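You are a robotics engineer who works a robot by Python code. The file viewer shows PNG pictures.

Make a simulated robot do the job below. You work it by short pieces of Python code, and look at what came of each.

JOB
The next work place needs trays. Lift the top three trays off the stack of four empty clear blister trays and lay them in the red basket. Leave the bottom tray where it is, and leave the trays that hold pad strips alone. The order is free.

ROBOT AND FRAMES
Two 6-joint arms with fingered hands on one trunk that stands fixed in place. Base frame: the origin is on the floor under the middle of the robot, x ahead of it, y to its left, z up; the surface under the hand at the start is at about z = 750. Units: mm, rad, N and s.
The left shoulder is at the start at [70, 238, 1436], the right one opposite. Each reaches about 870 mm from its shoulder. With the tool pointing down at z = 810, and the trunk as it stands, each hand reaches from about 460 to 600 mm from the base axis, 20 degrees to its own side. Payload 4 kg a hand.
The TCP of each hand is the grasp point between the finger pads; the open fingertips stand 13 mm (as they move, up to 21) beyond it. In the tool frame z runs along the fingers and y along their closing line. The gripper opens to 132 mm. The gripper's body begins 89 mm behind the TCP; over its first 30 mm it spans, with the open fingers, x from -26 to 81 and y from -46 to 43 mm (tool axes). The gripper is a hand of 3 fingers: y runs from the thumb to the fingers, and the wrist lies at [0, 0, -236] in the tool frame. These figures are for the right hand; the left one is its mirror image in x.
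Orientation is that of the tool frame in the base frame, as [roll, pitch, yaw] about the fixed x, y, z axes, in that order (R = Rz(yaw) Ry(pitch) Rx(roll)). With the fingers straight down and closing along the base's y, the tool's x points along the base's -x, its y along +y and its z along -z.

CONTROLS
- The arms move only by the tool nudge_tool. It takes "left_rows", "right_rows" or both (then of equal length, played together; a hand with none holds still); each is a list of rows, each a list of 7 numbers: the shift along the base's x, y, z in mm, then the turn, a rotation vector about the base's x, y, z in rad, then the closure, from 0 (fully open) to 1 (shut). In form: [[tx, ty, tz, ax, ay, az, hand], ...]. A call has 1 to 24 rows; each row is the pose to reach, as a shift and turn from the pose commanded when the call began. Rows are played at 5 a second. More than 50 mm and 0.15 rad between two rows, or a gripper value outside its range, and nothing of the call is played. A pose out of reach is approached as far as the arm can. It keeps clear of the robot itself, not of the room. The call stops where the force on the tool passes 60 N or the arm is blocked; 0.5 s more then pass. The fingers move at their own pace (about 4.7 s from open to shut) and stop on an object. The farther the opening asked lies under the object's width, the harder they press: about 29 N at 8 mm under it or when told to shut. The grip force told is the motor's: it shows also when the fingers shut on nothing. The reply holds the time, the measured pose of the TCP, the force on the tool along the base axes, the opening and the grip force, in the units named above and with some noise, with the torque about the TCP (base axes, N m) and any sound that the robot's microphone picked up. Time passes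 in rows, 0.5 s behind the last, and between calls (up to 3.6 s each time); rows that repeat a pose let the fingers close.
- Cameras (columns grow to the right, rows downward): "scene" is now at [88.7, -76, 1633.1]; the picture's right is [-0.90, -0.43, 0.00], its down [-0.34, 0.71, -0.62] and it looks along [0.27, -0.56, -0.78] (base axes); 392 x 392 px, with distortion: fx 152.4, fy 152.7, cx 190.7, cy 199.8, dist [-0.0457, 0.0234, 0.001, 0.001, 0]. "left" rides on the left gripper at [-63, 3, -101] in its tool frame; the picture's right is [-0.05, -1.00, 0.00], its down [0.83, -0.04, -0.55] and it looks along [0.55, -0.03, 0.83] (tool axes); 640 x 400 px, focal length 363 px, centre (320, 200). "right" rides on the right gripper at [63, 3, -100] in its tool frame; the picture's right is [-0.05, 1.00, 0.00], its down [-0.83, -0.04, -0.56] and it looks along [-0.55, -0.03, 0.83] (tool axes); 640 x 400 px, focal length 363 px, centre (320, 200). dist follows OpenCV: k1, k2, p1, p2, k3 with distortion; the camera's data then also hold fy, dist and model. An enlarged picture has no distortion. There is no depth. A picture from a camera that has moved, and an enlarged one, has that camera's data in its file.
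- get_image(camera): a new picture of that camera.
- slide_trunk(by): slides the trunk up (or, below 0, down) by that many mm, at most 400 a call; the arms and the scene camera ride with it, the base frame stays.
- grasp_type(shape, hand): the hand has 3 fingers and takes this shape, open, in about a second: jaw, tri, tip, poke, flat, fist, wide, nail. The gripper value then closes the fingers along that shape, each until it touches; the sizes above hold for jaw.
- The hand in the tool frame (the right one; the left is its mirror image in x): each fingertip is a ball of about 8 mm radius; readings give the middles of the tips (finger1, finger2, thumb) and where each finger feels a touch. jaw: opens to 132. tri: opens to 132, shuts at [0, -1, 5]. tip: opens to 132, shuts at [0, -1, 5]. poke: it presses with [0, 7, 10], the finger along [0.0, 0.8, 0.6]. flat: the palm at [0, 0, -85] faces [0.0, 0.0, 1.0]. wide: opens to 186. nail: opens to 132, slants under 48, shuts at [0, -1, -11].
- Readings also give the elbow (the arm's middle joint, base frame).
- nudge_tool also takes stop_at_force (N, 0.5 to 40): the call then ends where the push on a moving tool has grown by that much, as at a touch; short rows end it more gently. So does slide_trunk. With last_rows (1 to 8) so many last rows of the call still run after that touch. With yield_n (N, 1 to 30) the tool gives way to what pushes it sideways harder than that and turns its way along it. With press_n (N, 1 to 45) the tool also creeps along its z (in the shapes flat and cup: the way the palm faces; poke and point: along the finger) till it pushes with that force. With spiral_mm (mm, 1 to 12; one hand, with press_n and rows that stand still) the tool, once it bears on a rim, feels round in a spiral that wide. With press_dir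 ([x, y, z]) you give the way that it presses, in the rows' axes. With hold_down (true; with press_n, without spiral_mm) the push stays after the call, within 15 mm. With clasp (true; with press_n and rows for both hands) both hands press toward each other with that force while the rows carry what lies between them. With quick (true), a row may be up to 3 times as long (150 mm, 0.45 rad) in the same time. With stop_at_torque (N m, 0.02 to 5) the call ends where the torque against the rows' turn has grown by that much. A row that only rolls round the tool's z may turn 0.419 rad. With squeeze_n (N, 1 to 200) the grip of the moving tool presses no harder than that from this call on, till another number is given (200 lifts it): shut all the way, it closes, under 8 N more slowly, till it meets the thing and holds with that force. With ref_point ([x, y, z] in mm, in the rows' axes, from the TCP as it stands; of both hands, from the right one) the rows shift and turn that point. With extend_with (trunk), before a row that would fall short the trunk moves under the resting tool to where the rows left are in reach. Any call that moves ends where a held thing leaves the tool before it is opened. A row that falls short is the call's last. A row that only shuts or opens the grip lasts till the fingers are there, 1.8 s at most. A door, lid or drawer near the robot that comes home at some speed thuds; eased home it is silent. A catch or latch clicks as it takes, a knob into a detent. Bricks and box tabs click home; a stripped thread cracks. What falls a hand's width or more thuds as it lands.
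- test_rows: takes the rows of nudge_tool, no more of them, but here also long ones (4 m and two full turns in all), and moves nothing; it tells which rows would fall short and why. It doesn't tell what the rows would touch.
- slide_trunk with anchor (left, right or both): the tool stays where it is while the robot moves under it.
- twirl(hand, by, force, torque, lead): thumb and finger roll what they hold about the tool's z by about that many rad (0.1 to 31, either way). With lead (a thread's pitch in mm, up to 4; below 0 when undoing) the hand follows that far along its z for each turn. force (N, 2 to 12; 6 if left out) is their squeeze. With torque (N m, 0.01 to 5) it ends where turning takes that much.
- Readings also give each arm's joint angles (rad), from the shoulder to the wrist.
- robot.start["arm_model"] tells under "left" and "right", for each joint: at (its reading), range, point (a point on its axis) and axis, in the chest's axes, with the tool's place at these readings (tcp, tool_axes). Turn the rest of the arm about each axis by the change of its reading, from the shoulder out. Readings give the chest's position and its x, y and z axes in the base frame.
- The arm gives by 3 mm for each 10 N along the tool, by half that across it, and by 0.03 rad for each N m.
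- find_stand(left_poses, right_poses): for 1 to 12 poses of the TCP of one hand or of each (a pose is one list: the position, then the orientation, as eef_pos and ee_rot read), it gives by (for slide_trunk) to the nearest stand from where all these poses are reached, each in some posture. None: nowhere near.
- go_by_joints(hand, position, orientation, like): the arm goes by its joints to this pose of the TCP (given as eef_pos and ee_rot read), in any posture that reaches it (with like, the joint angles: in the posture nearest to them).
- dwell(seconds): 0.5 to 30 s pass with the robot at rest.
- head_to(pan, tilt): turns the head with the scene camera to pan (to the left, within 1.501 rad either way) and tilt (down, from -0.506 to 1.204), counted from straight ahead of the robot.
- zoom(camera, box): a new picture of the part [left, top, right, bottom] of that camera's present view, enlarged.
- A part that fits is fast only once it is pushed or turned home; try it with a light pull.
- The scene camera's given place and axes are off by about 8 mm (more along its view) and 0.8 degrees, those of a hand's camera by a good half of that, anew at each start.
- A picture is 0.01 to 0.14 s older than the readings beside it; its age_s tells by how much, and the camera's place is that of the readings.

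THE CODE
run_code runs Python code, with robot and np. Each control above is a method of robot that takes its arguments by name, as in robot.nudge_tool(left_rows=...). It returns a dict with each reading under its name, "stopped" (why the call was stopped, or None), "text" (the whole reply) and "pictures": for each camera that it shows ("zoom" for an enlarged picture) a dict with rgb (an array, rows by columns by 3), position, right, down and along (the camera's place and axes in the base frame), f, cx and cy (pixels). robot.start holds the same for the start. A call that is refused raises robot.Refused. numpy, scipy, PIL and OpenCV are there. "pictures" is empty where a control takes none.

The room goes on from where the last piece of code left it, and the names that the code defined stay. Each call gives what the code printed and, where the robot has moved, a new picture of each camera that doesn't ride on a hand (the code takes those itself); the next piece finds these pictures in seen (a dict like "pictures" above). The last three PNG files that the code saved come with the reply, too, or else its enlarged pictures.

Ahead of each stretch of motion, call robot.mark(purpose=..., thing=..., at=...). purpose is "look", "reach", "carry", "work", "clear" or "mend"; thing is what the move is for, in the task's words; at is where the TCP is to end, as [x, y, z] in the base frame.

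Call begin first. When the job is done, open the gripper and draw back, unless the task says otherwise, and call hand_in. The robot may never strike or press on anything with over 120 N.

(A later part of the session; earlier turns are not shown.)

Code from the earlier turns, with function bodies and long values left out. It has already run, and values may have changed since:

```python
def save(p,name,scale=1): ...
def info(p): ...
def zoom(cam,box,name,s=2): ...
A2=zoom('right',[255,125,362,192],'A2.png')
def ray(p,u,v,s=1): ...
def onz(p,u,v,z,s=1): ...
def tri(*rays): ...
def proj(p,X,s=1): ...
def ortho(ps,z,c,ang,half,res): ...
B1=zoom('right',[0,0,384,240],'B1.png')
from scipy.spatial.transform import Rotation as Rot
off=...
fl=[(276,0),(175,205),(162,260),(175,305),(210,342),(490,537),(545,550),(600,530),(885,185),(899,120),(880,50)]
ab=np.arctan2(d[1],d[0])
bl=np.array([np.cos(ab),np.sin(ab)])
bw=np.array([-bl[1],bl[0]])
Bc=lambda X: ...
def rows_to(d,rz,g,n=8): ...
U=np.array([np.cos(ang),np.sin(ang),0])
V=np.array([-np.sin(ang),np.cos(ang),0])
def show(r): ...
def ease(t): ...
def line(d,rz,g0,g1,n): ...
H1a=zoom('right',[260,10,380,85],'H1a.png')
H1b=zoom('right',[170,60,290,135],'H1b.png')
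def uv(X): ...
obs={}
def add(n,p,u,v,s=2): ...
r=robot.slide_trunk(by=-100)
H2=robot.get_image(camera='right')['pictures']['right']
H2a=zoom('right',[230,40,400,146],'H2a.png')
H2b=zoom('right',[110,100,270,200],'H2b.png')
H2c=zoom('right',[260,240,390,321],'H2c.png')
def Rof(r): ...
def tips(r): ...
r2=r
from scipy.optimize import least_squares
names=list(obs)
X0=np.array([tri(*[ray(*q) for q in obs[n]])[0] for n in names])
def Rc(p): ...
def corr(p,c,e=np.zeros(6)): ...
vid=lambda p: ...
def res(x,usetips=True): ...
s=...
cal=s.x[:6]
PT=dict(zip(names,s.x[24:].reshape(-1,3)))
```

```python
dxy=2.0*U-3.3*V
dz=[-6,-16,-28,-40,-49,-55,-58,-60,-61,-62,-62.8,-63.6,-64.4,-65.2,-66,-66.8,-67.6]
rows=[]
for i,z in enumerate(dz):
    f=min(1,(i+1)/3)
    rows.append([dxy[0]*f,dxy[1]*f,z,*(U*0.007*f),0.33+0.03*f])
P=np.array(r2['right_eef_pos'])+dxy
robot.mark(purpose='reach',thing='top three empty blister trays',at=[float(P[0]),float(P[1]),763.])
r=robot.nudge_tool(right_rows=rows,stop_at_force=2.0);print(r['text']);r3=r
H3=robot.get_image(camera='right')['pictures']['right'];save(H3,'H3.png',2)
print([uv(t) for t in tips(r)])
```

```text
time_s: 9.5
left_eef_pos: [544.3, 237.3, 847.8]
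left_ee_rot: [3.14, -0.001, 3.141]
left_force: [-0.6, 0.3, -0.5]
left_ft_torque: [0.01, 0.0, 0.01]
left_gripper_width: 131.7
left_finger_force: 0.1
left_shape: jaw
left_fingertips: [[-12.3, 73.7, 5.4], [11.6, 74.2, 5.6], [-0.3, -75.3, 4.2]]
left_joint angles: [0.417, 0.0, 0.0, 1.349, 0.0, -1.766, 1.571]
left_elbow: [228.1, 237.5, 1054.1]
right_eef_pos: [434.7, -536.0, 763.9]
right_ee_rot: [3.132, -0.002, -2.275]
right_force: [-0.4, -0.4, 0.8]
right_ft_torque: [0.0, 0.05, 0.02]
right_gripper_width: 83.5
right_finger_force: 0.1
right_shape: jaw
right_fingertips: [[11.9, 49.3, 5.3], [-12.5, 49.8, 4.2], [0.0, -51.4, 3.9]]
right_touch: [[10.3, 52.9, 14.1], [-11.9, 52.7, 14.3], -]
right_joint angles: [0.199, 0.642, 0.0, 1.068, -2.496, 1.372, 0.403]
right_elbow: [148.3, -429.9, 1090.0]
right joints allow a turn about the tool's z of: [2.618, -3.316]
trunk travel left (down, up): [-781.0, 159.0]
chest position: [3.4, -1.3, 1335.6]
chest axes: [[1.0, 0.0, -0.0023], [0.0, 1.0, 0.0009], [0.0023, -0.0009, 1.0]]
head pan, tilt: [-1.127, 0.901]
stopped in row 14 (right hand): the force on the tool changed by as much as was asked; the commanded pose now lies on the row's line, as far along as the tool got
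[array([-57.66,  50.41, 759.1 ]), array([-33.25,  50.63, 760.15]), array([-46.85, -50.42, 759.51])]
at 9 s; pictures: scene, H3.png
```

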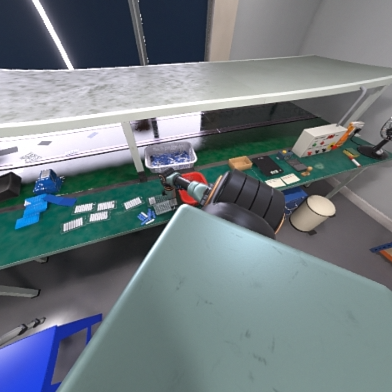

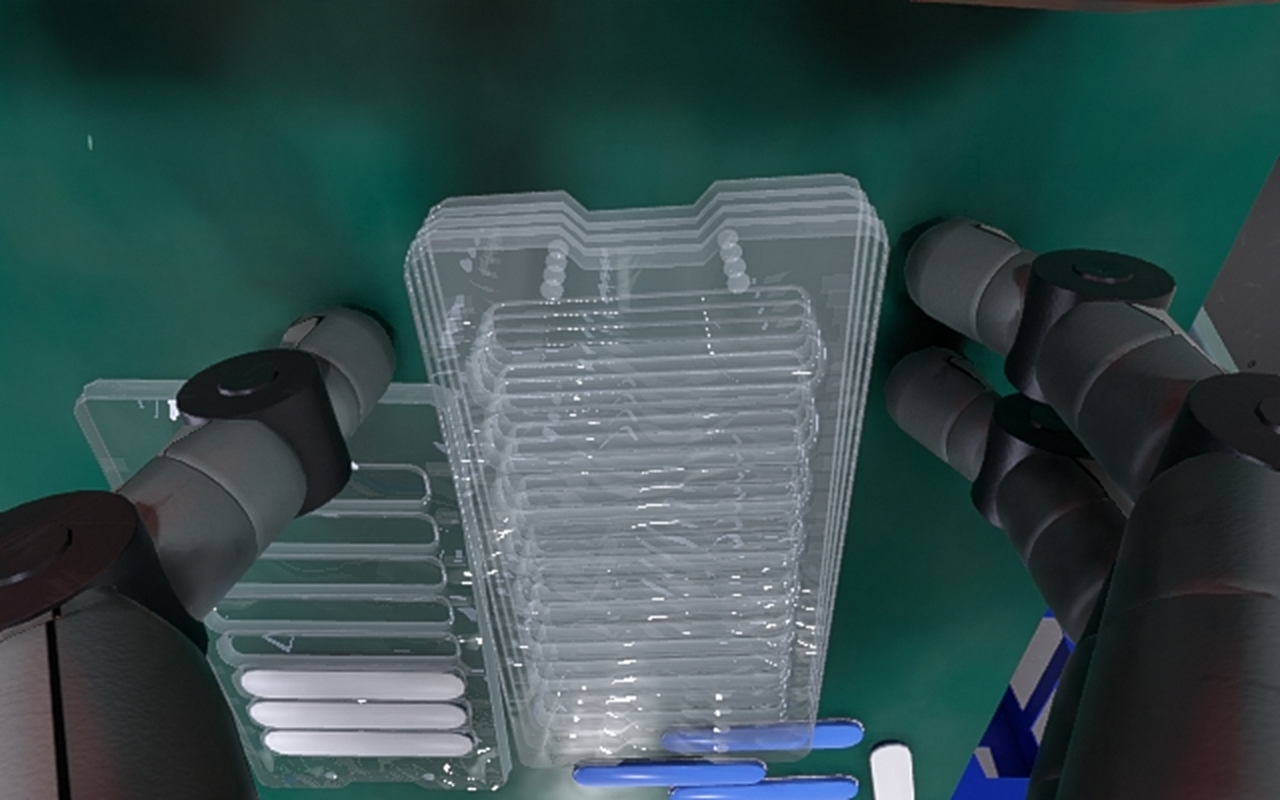

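```python
H3a=zoom('right',[190,75,460,244],'H3a.png')
H3b=zoom('right',[130,125,270,212],'H3b.png')
S4=zoom('scene',[150,175,200,225],'S4.png',2.5)
Hc=corr(H3,cal)
for n,q in [('k1',(845,173)),('k3',(718,181)),('k4',(566,190)),('k5',(443,198)),('a4',(738,284)),('b4',(551,290))]:
    print(n,uv(onz(Hc,*q,PT[n][2],2)),uv(PT[n]))
```

```text
{'position': array([ 395. , -582.7,  865.6]), 'right': array([-0.73,  0.69,  0.01]), 'down': array([0.57, 0.6 , 0.55]), 'along': array([ 0.37,  0.41, -0.83]), 'f': 859.5, 'cx': 308.2, 'cy': 295.9, 'age_s': 0.044}
{'position': array([ 395. , -582.7,  865.6]), 'right': array([-0.73,  0.69,  0.01]), 'down': array([0.57, 0.6 , 0.55]), 'along': array([ 0.37,  0.41, -0.83]), 'f': 1660.0, 'cx': 868.6, 'cy': 344.0, 'age_s': 0.044}
{'position': array([  88.7,  -75.5, 1532.7]), 'right': array([-0.9 , -0.43,  0.  ]), 'down': array([-0.34,  0.71, -0.62]), 'along': array([ 0.27, -0.56, -0.78]), 'f': 1189.1, 'cx': 319.4, 'cy': 194.3, 'age_s': 0.045}
k1 [-69.8   32.16 751.1 ] [-71.21  30.87 751.1 ]
k3 [-69.82  12.15 751.02] [-71.19  11.18 751.02]
k4 [-69.98 -12.12 751.07] [-71.35 -12.78 751.07]
k5 [-69.97 -32.04 751.04] [-71.36 -31.43 751.04]
a4 [-59.91  13.43 768.59] [-61.76  12.92 768.59]
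b4 [-60.73 -13.97 768.57] [-62.35 -14.13 768.57]
at 9 s; pictures: H3a.png, H3b.png, S4.png
```

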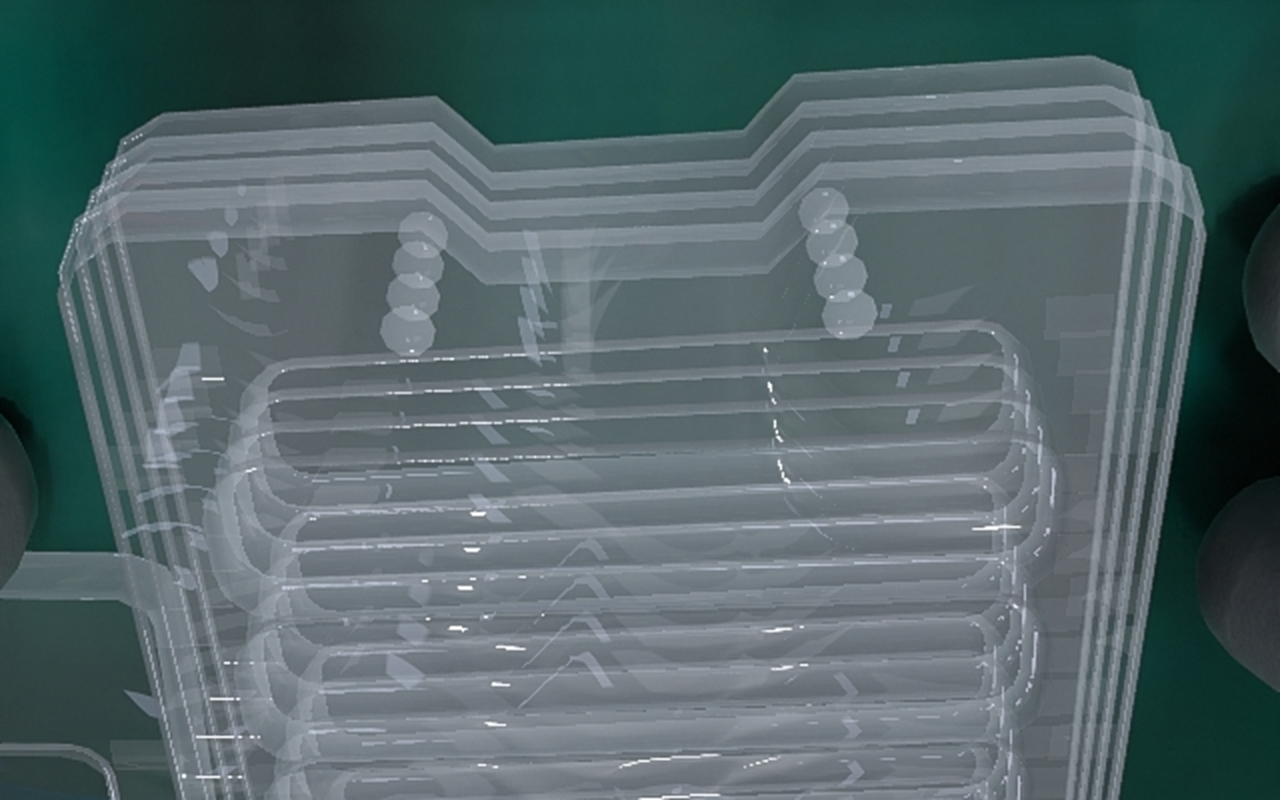

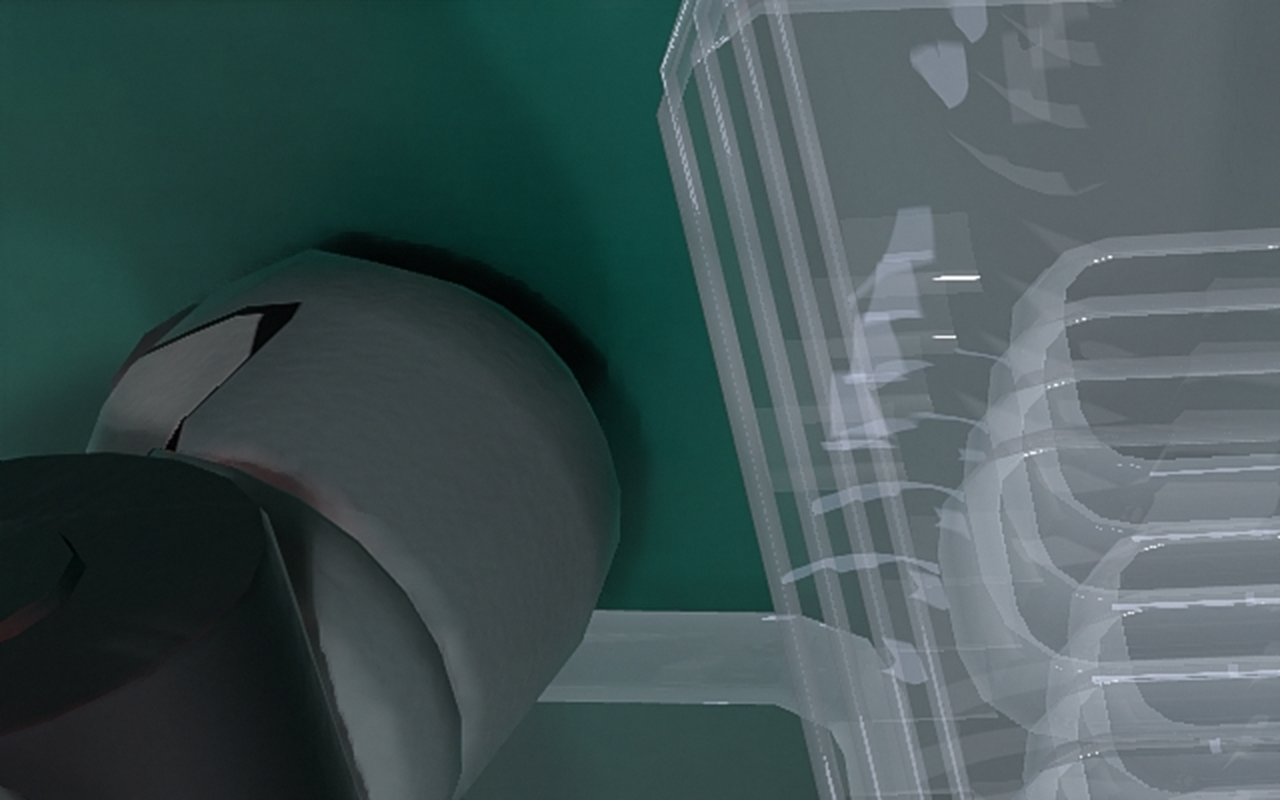

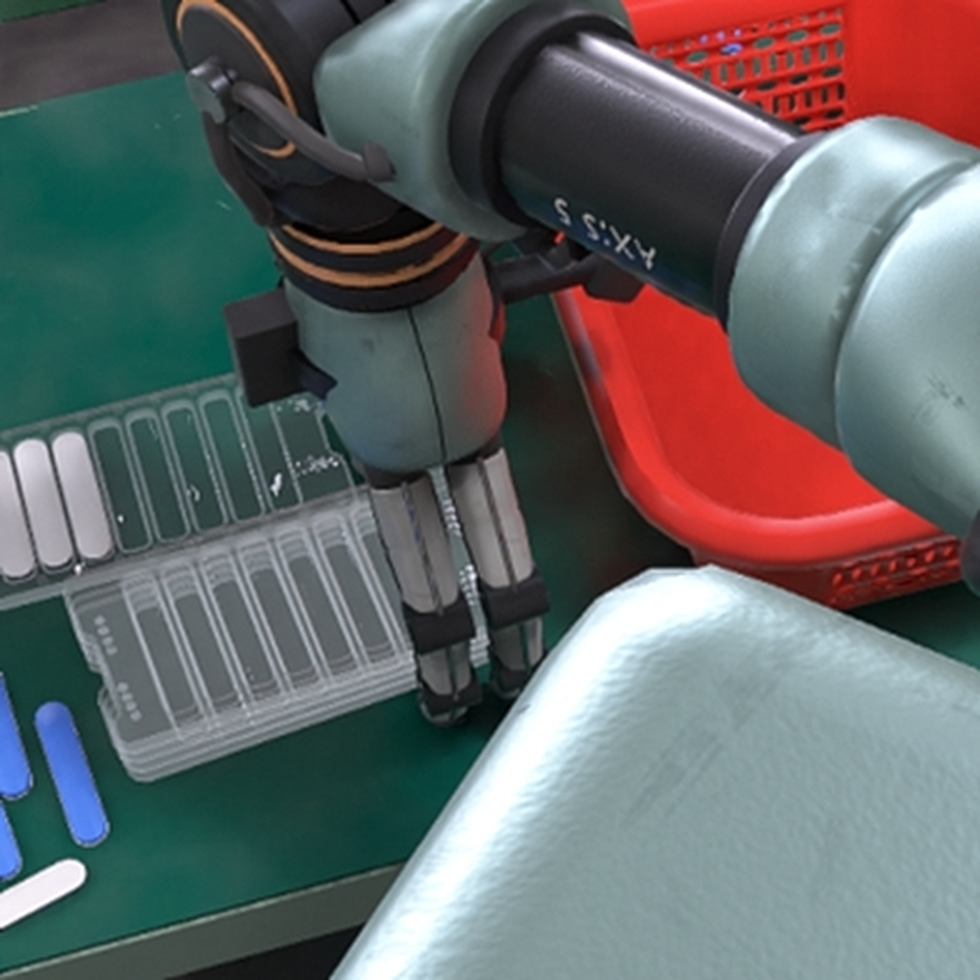

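```python
rows=[[0,0,0,0,0,0,g] for g in (0.40,0.44,0.48,0.52,0.56,0.56)]
r=robot.nudge_tool(right_rows=rows,squeeze_n=7);show(r);r4=r;print(r['text'].splitlines()[-1])
H4=robot.get_image(camera='right')['pictures']['right'];save(H4,'H4.png',2)
print([uv(t) for t in tips(r)])
H4a=zoom('right',[160,110,320,210],'H4a.png')
H4b=zoom('right',[320,80,544,220],'H4b.png')
```

```text
stopped None
time_s 11.1
right_eef_pos [434.3, -536.6, 763.7]
right_ee_rot [3.134, -0.004, -2.274]
right_force [-0.3, 0.1, 1.5]
right_mean force [0.16, 0.25, 1.63]
right_ft_torque [0.05, 0.1, -0.01]
right_gripper_width 66.7
right_finger_force 7.0
right_shape jaw
right_fingertips [[12.2, 42.5, 4.3], [-12.8, 41.6, 4.8], [0.2, -41.7, 3.7]]
right_touch [[12.0, 38.4, 8.7], [-11.3, 38.6, 8.1], [-0.2, -34.6, 4.2]]
right_joint angles [0.195, 0.644, 0.0, 1.075, -2.494, 1.374, 0.408]
right_elbow [148.5, -429.0, 1091.0]
right joints allow a turn about the tool's z of [2.618, -3.316]
chest position [2.1, -0.3, 1335.0]
head pan, tilt: [-1.127, 0.901]
[array([-58.8 ,  43.51, 759.77]), array([-33.81,  42.37, 759.16]), array([-47.63, -40.81, 759.68])]
{'position': array([ 393.2, -582.4,  866.4]), 'right': array([-0.73,  0.69,  0.01]), 'down': array([0.57, 0.6 , 0.55]), 'along': array([ 0.37,  0.41, -0.83]), 'f': 1452.5, 'cx': 640.0, 'cy': 360.0, 'age_s': 0.031}
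{'position': array([ 393.2, -582.4,  866.4]), 'right': array([-0.73,  0.69,  0.01]), 'down': array([0.57, 0.6 , 0.55]), 'along': array([ 0.37,  0.41, -0.83]), 'f': 1037.5, 'cx': 0.0, 'cy': 342.9, 'age_s': 0.031}
at 11 s; pictures: scene, H4.png, H4a.png, H4b.png
```

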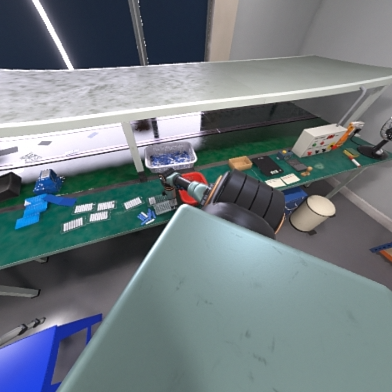

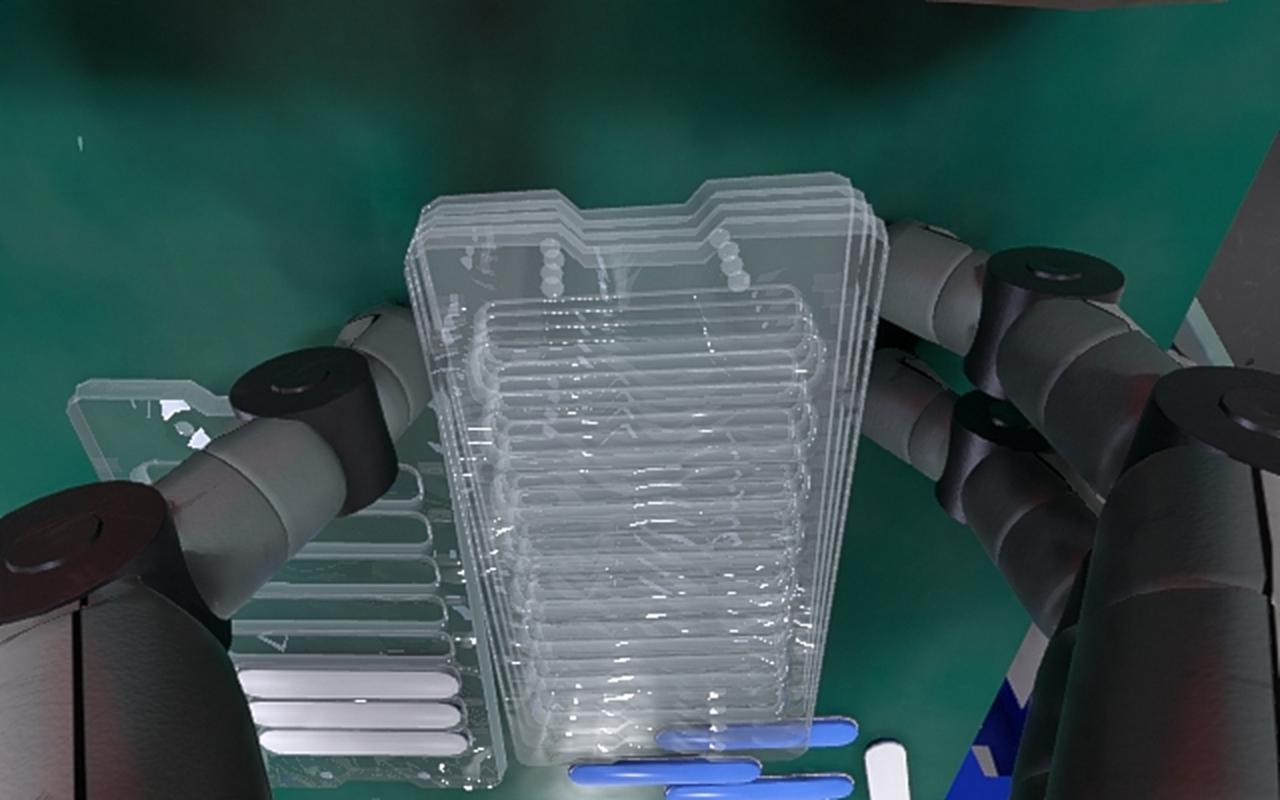

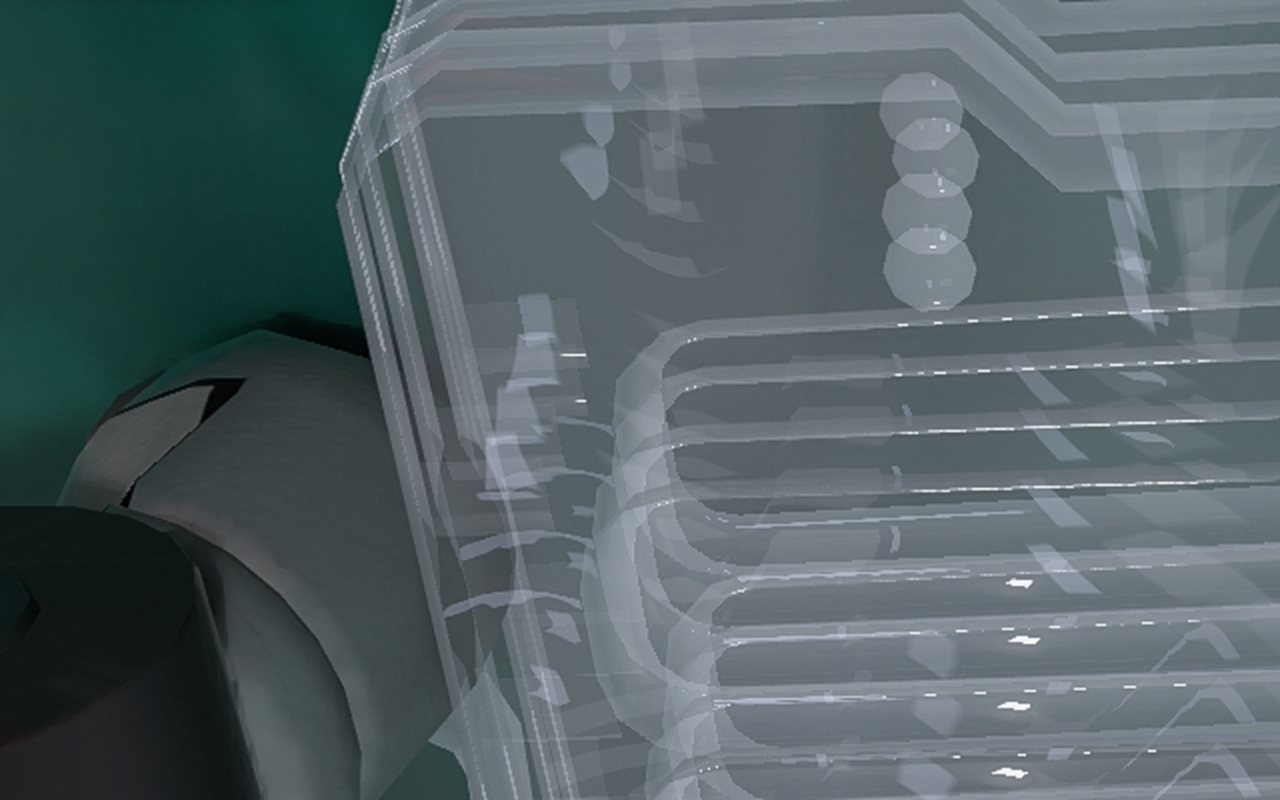

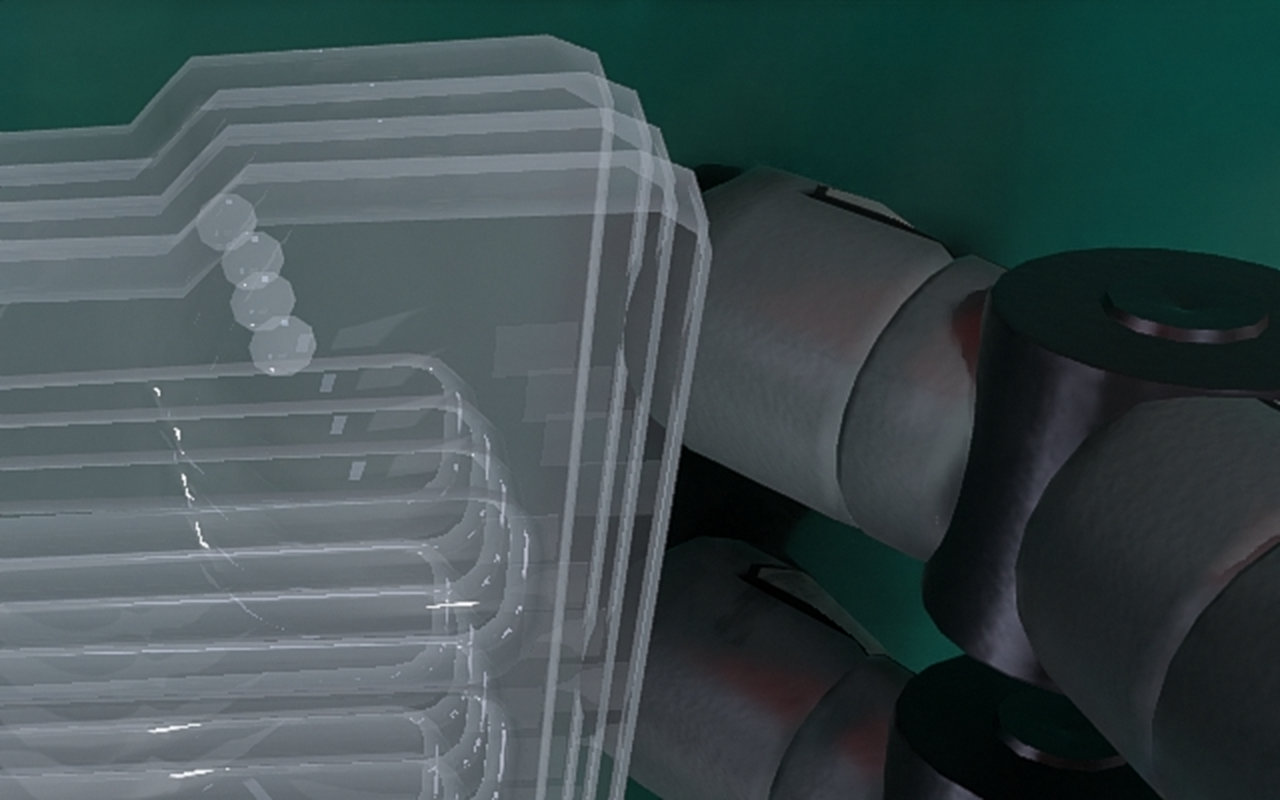

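```python
robot.mark(purpose='carry',thing='top three empty blister trays',at=[324.,-641.,768.])
rows=[[0,0,z,0,0,0,0.56] for z in (1.5,4,8,14,21,27,30)]
r=robot.nudge_tool(right_rows=rows);show(r);r5=r
H5=robot.get_image(camera='right')['pictures']['right'];save(H5,'H5.png',2)
H5a=zoom('right',[180,50,460,225],'H5a.png')
S5=zoom('scene',[148,188,186,226],'S5.png',2.5)
```

```text
stopped None
time_s 13.0
right_eef_pos [434.6, -538.5, 794.4]
right_ee_rot [3.134, -0.002, -2.274]
right_force [-0.1, -0.2, 0.6]
right_ft_torque [0.0, 0.0, 0.03]
right_gripper_width 66.8
right_finger_force 7.2
right_shape jaw
right_fingertips [[12.2, 42.5, 4.3], [-12.8, 41.6, 4.8], [0.2, -41.7, 3.7]]
right_touch [[10.9, 35.7, 5.6], [-11.8, 36.1, 6.3], [0.2, -35.2, 5.3]]
right_joint angles [0.155, 0.7, 0.0, 1.192, -2.443, 1.44, 0.461]
right_elbow [136.4, -443.6, 1096.3]
right joints allow a turn about the tool's z of [2.443, -3.316]
chest position [2.8, -0.7, 1335.2]
{'position': array([ 392.8, -584.5,  895.1]), 'right': array([-0.73,  0.69,  0.01]), 'down': array([0.57, 0.6 , 0.55]), 'along': array([ 0.38,  0.41, -0.83]), 'f': 830.0, 'cx': 320.0, 'cy': 342.9, 'age_s': 0.018}
{'position': array([  88.7,  -75.6, 1532.7]), 'right': array([-0.9 , -0.43,  0.  ]), 'down': array([-0.34,  0.71, -0.62]), 'along': array([ 0.27, -0.56, -0.78]), 'f': 1561.3, 'cx': 439.9, 'cy': 121.7, 'age_s': 0.052}
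at 13 s; pictures: scene, H5.png, H5a.png, S5.png
```

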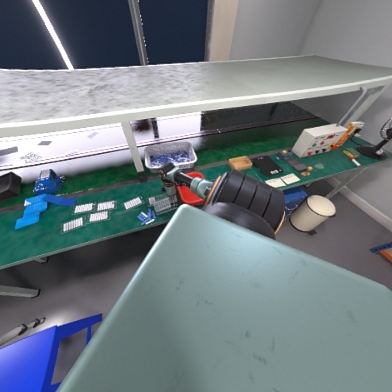

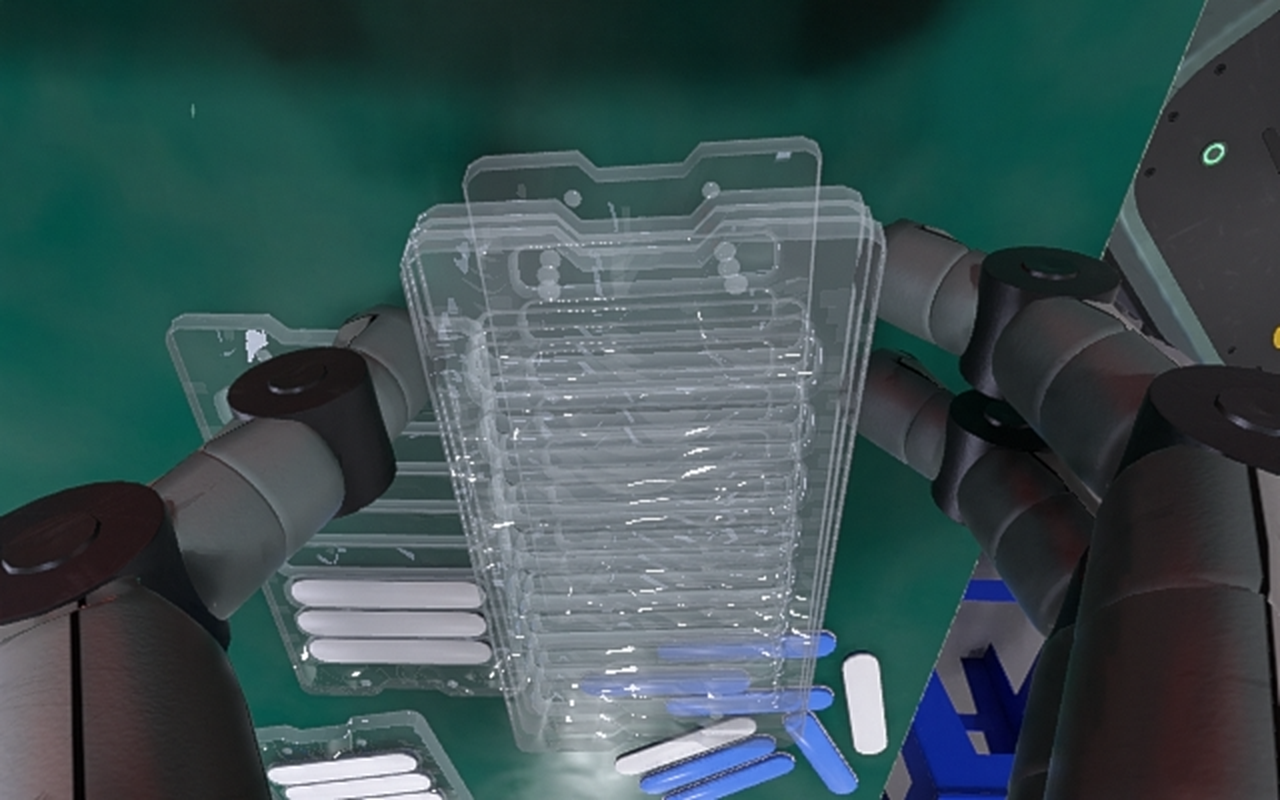

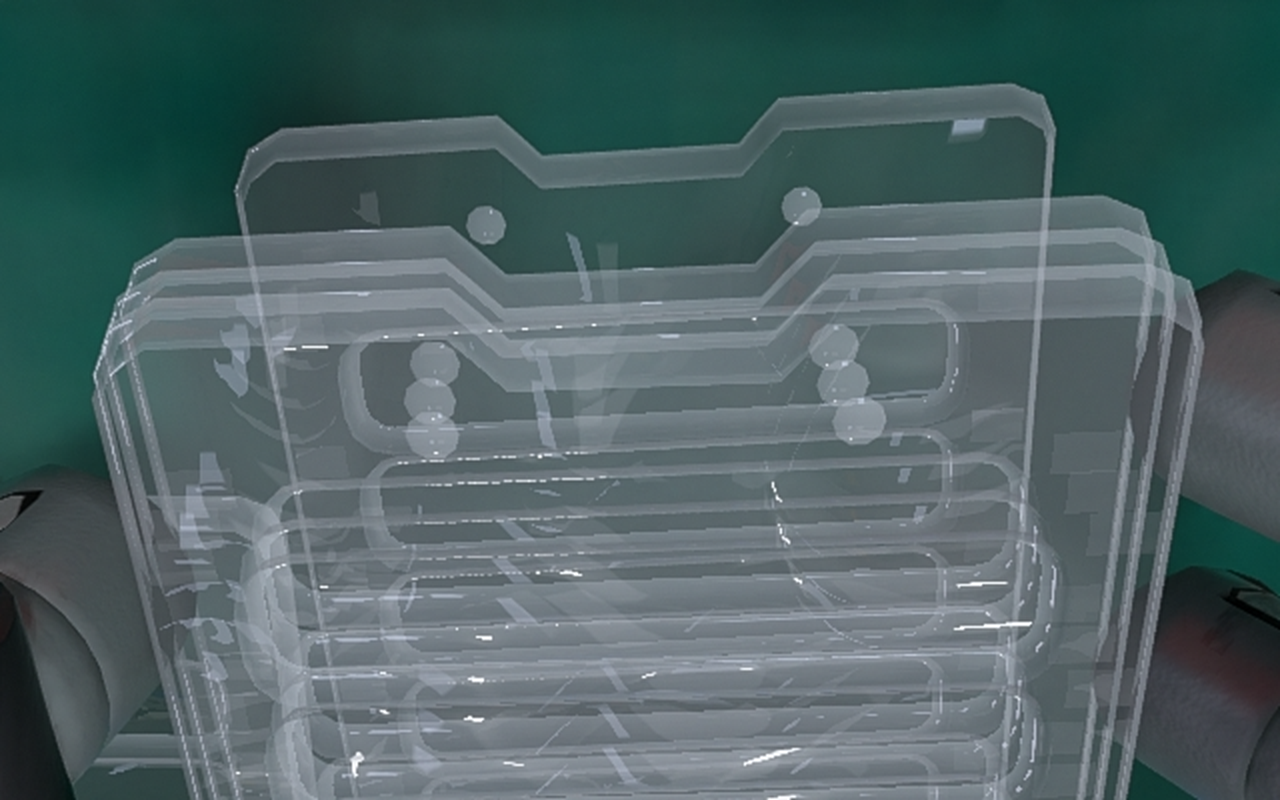

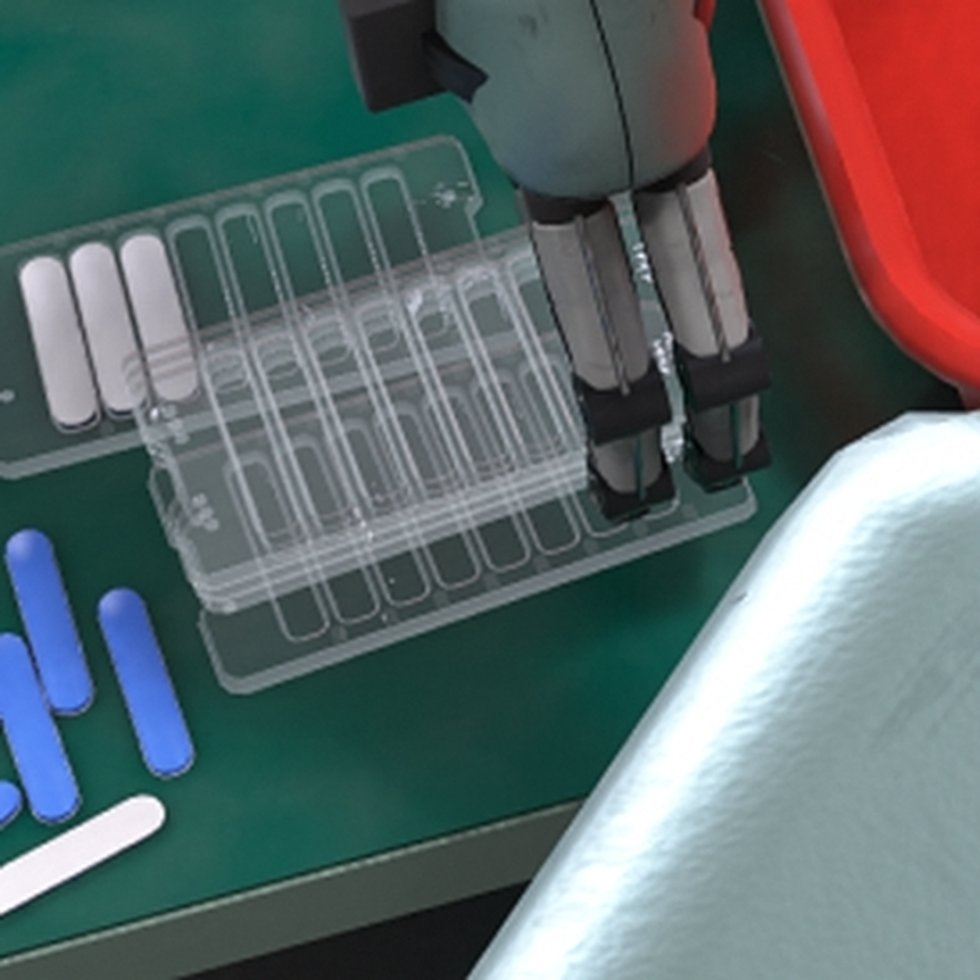

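```python
B1c=corr(B1,cal)
Fc=np.array([Bc(onz(B1c,*q,753,2)) for q in fl]);print(Fc)
wc=(Fc[:2,1].mean()+Fc[7:9,1].mean())/2; lc=Fc[4:6,0].mean()-97
PL=(lc-40)*bl+wc*bw;print(PL,lc,wc)
p=np.array(r5['right_eef_pos']);rz=ab+np.radians(0.5)-np.radians(49.7)
n=22;rows=[]
for i in range(n):
    t=(i+1)/n
    z=(890-p[2])*ease(min(1,t/0.42))-25*ease(max(0,(t-0.8)/0.2))
    f=ease(np.clip((t-0.2)/0.8,0,1));fr=ease(np.clip((t-0.1)/0.82,0,1))
    rows.append([*((PL-p[:2])*f),z,0,0,rz*fr,0.56])
print(np.abs(np.diff(np.array(rows),axis=0)).max(0))
t=robot.test_rows(right_rows=rows)['text'];print(t)
if t.startswith('every row'):
    robot.mark(purpose='carry',thing='top three empty blister trays',at=[float(PL[0]),float(PL[1]),767.])
    r=robot.nudge_tool(right_rows=rows);show(r);r6=r
    H6=robot.get_image(camera='right')['pictures']['right'];save(H6,'H6.png',2)
    S6=zoom('scene',[148,160,218,230],'S6.png',2.5)
```

```text
[[ 736.35 -275.83]
 [ 802.49 -275.03]
 [ 819.63 -271.95]
 [ 829.68 -264.46]
 [ 833.42 -253.  ]
 [ 834.6  -163.62]
 [ 826.71 -148.69]
 [ 808.47 -139.82]
 [ 666.54 -139.42]
 [ 651.55 -146.81]
 [ 642.2  -160.54]]
[ 329.27 -648.44] 737.0110436579489 -207.52339234550186
[ 8.96  9.35 15.45  0.    0.    0.14  0.  ]
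every row is in reach
right fingertips at the last pose, as now bent (base frame): [[352.0, -609.0, 860.0], [369.0, -626.0, 860.0], [300.0, -676.0, 860.0]]
stopped None
time_s 17.6
right_eef_pos [329.6, -645.8, 865.7]
right_ee_rot [3.132, -0.001, 2.342]
right_force [0.8, -0.7, -0.1]
right_ft_torque [0.04, 0.02, 0.0]
right_gripper_width 66.8
right_finger_force 7.2
right_shape jaw
right_fingertips [[12.2, 42.5, 4.3], [-12.8, 41.6, 4.8], [0.2, -41.7, 3.7]]
right_touch [[11.9, 36.3, 5.0], [-12.5, 36.2, 5.1], [-1.0, -35.0, 4.6]]
right_joint angles [-0.443, 1.332, 0.0, 1.344, -1.688, 1.08, 2.119]
right_elbow [65.9, -549.4, 1253.3]
right joints allow a turn about the tool's z of [0.873, -5.061]
chest position [2.5, -1.2, 1335.2]
{'position': array([  88.4,  -76.2, 1532.7]), 'right': array([-0.9 , -0.43,  0.  ]), 'down': array([-0.34,  0.71, -0.62]), 'along': array([ 0.27, -0.56, -0.78]), 'f': 848.3, 'cx': 239.5, 'cy': 223.0, 'age_s': 0.045}
at 18 s; pictures: scene, H6.png, S6.png
```

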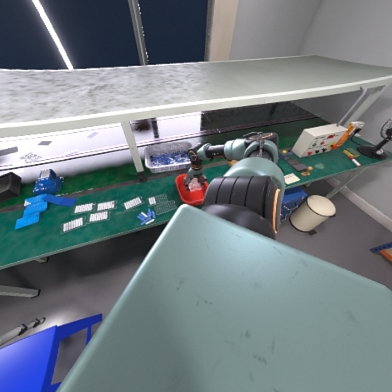

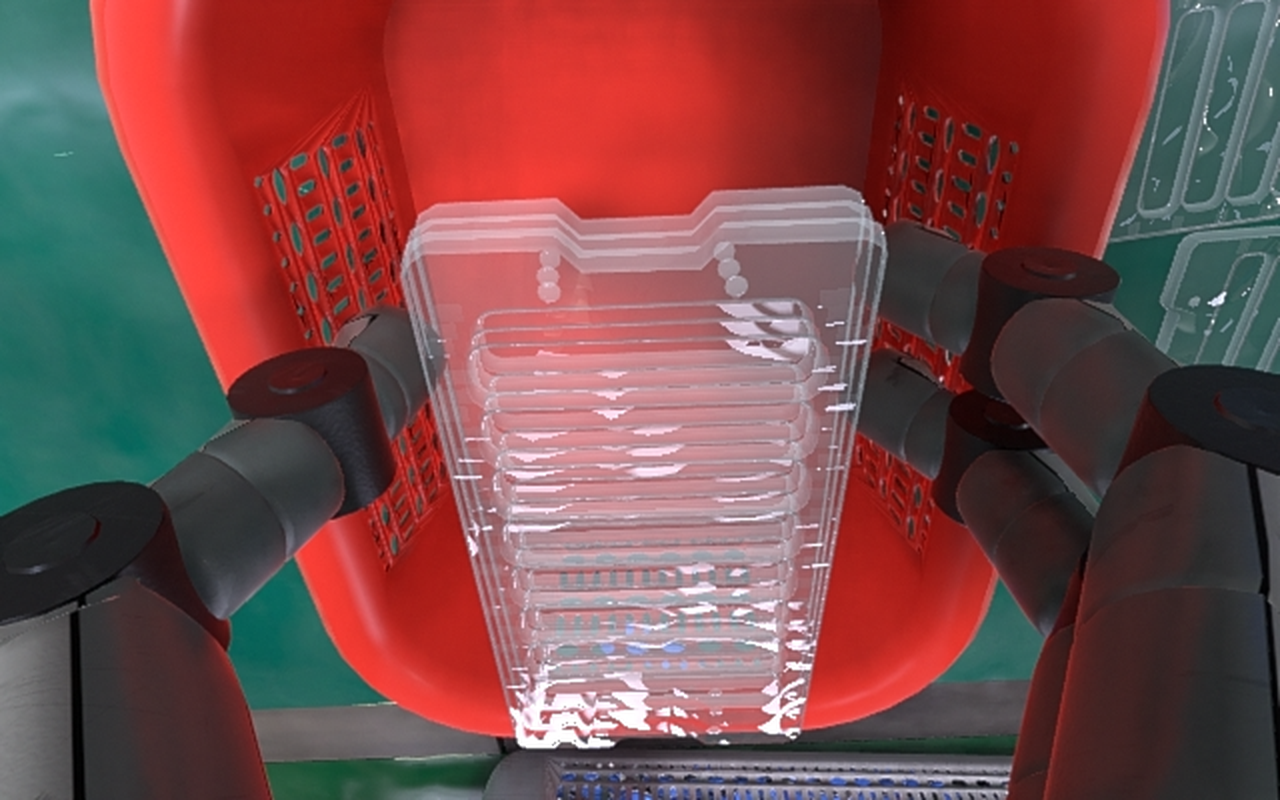

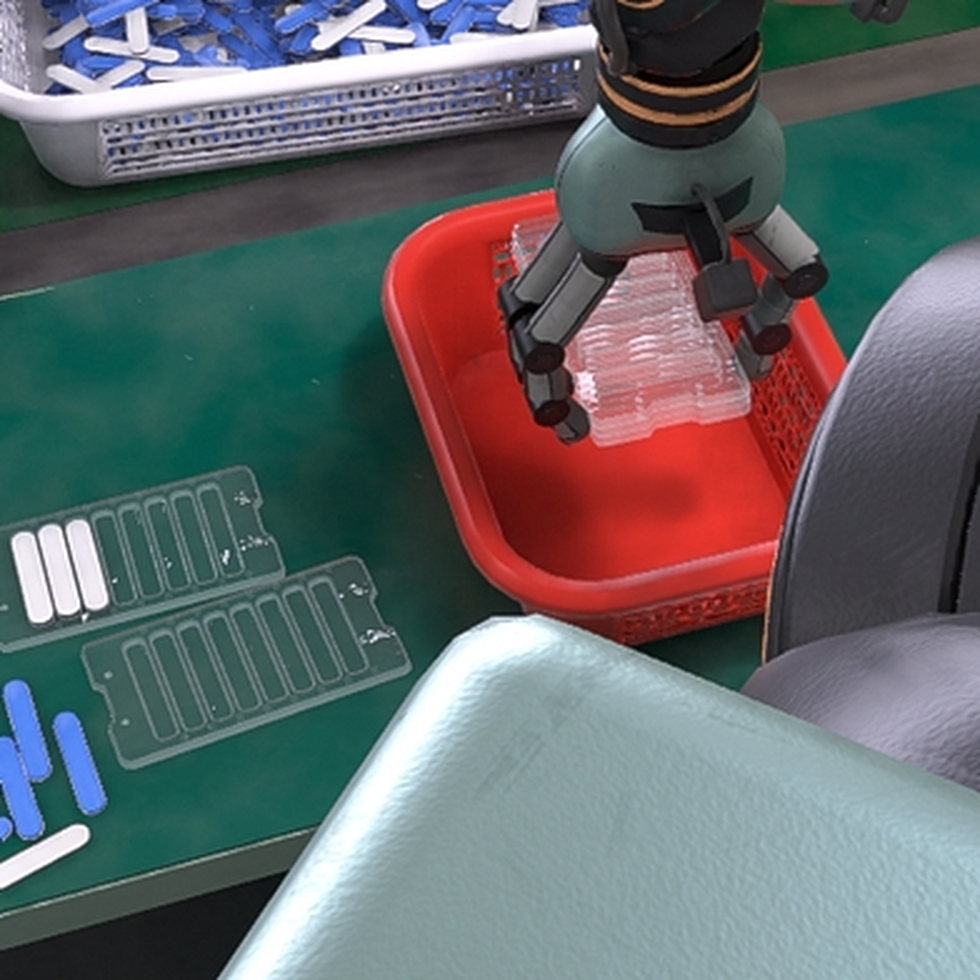

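```python
H6c=corr(H6,cal)
print('tcp',Bc(np.array(r6['right_eef_pos'])))
print('floor',[Bc(onz(H6c,*q,753,2)) for q in [(383,50),(412,200),(882,40),(874,190)]])
for z in(825,832):
    print('inner rim',[Bc(onz(H6c,*q,z,2)) for q in [(200,130),(275,330),(1062,130),(1035,240)]])
    print('outer rim',[Bc(onz(H6c,*q,z,2)) for q in [(120,135),(225,390),(1138,130),(1108,245),(660,738)]])
S6c=dict(S6);S6c['position']=S6['position']+off
R6=Rof(r6);p6=np.array(r6['right_eef_pos'])
for a,b in [((55,540),(808,275)),((1262,405),(543,355)),((296,375),(768,338)),((1050,270),(551,408))]:
    X,e=tri(ray(H6c,*a,2),ray(S6c,*b,2.5));print(R6.T@(X-p6),e)
print(robot.test_rows(right_rows=[[0,0,-z,0,0,0,0.56] for z in (30,60,90,104)])['text'])
```

```text
tcp [ 695.32 -205.47]
floor [array([ 661.76, -273.44]), array([ 702.39, -274.54]), array([ 665.33, -140.48]), array([ 705.58, -137.31])]
inner rim [array([ 665.1 , -287.47]), array([ 707.39, -286.99]), array([ 672.39, -125.92]), array([ 694.02, -125.5 ])]
outer rim [array([ 665.32, -302.85]), array([ 722.29, -303.55]), array([ 673.03, -111.66]), array([ 695.78, -110.28]), array([ 865.9 , -207.16])]
inner rim [array([ 663.67, -283.33]), array([ 703.88, -282.87]), array([ 670.6 , -129.76]), array([ 691.16, -129.36])]
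outer rim [array([ 663.88, -297.95]), array([ 718.03, -298.62]), array([ 671.21, -116.21]), array([ 692.83, -114.89]), array([ 854.55, -206.99])]
[  2.7  -70.83 -36.48] [2.1, 2.1]
[ 22.94  53.95 -47.66] [1.8, 1.8]
[ -0.18 -57.51   1.95] [0.7, 0.7]
[ 21.53  51.17 -14.09] [2.3, 2.3]
every row is in reach
right fingertips at the last pose, as now bent (base frame): [[352.0, -609.0, 756.0], [369.0, -626.0, 756.0], [300.0, -676.0, 756.0]]
at 18 s; pictures: scene
```

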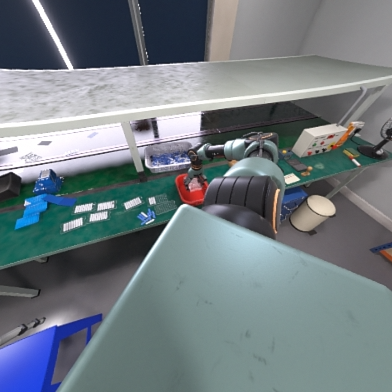

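```python
d=3*bw+2*bl
robot.mark(purpose='carry',thing='top three empty blister trays',at=[float(p6[0]+d[0]),float(p6[1]+d[1]),767.])
rows=[[*(d*min(1,(i+1)/3)),-84*ease((i+1)/9),0,0,0,0.56] for i in range(9)]
r=robot.nudge_tool(right_rows=rows);print(r['stopped'],r['right_eef_pos'],r['right_force'],r.get('right_touch'),Bc(np.array(r['right_eef_pos'])))
if r['stopped'] is None and np.linalg.norm(r['right_force'])<3:
    rows=[[0,0,-z,0,0,0,0.56] for z in (3,6,8.5,10.5,12,13,14,15,16,17,18,19,20)]
    r=robot.nudge_tool(right_rows=rows,stop_at_force=2.0)
show(r);r7=r;print(Bc(np.array(r['right_eef_pos'])))
H7=robot.get_image(camera='right')['pictures']['right'];save(H7,'H7.png',2)
S7=zoom('scene',[168,165,218,215],'S7.png',2.5)
```

```text
None [333.9, -646.2, 780.7] [-0.1, 0.7, 0.1] [[11.0, 36.2, 5.2], [-12.6, 36.0, 6.3], [-0.1, -35.6, 5.1]] [ 698.57 -202.63]
stopped stopped in row 9 (right hand): the force on the tool changed by as much as was asked; the commanded pose now lies on the row's line, as far along as the tool got
time_s 22.2
right_eef_pos [334.5, -644.6, 767.5]
right_ee_rot [3.131, 0.001, 2.342]
right_force [-0.1, -0.1, 0.1]
right_ft_torque [0.03, -0.03, -0.01]
right_gripper_width 66.8
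right_finger_force 7.1
right_shape jaw
right_fingertips [[12.2, 42.5, 4.3], [-12.8, 41.6, 4.8], [0.2, -41.7, 3.7]]
right_touch [[10.6, 35.9, 6.5], [-12.0, 35.5, 6.0], [0.3, -35.8, 5.7]]
right_joint angles [-0.063, 0.916, 0.0, 1.005, -2.105, 1.178, 1.892]
right_elbow [86.6, -494.0, 1140.5]
right joints allow a turn about the tool's z of [1.047, -4.887]
chest position [2.4, -0.9, 1335.2]
[ 697.83 -201.09]
{'position': array([  88.3,  -75.8, 1532.7]), 'right': array([-0.9 , -0.43,  0.  ]), 'down': array([-0.34,  0.71, -0.62]), 'along': array([ 0.27, -0.56, -0.78]), 'f': 1191.1, 'cx': 177.9, 'cy': 273.1, 'age_s': 0.048}
at 22 s; pictures: scene, H7.png, S7.png
```

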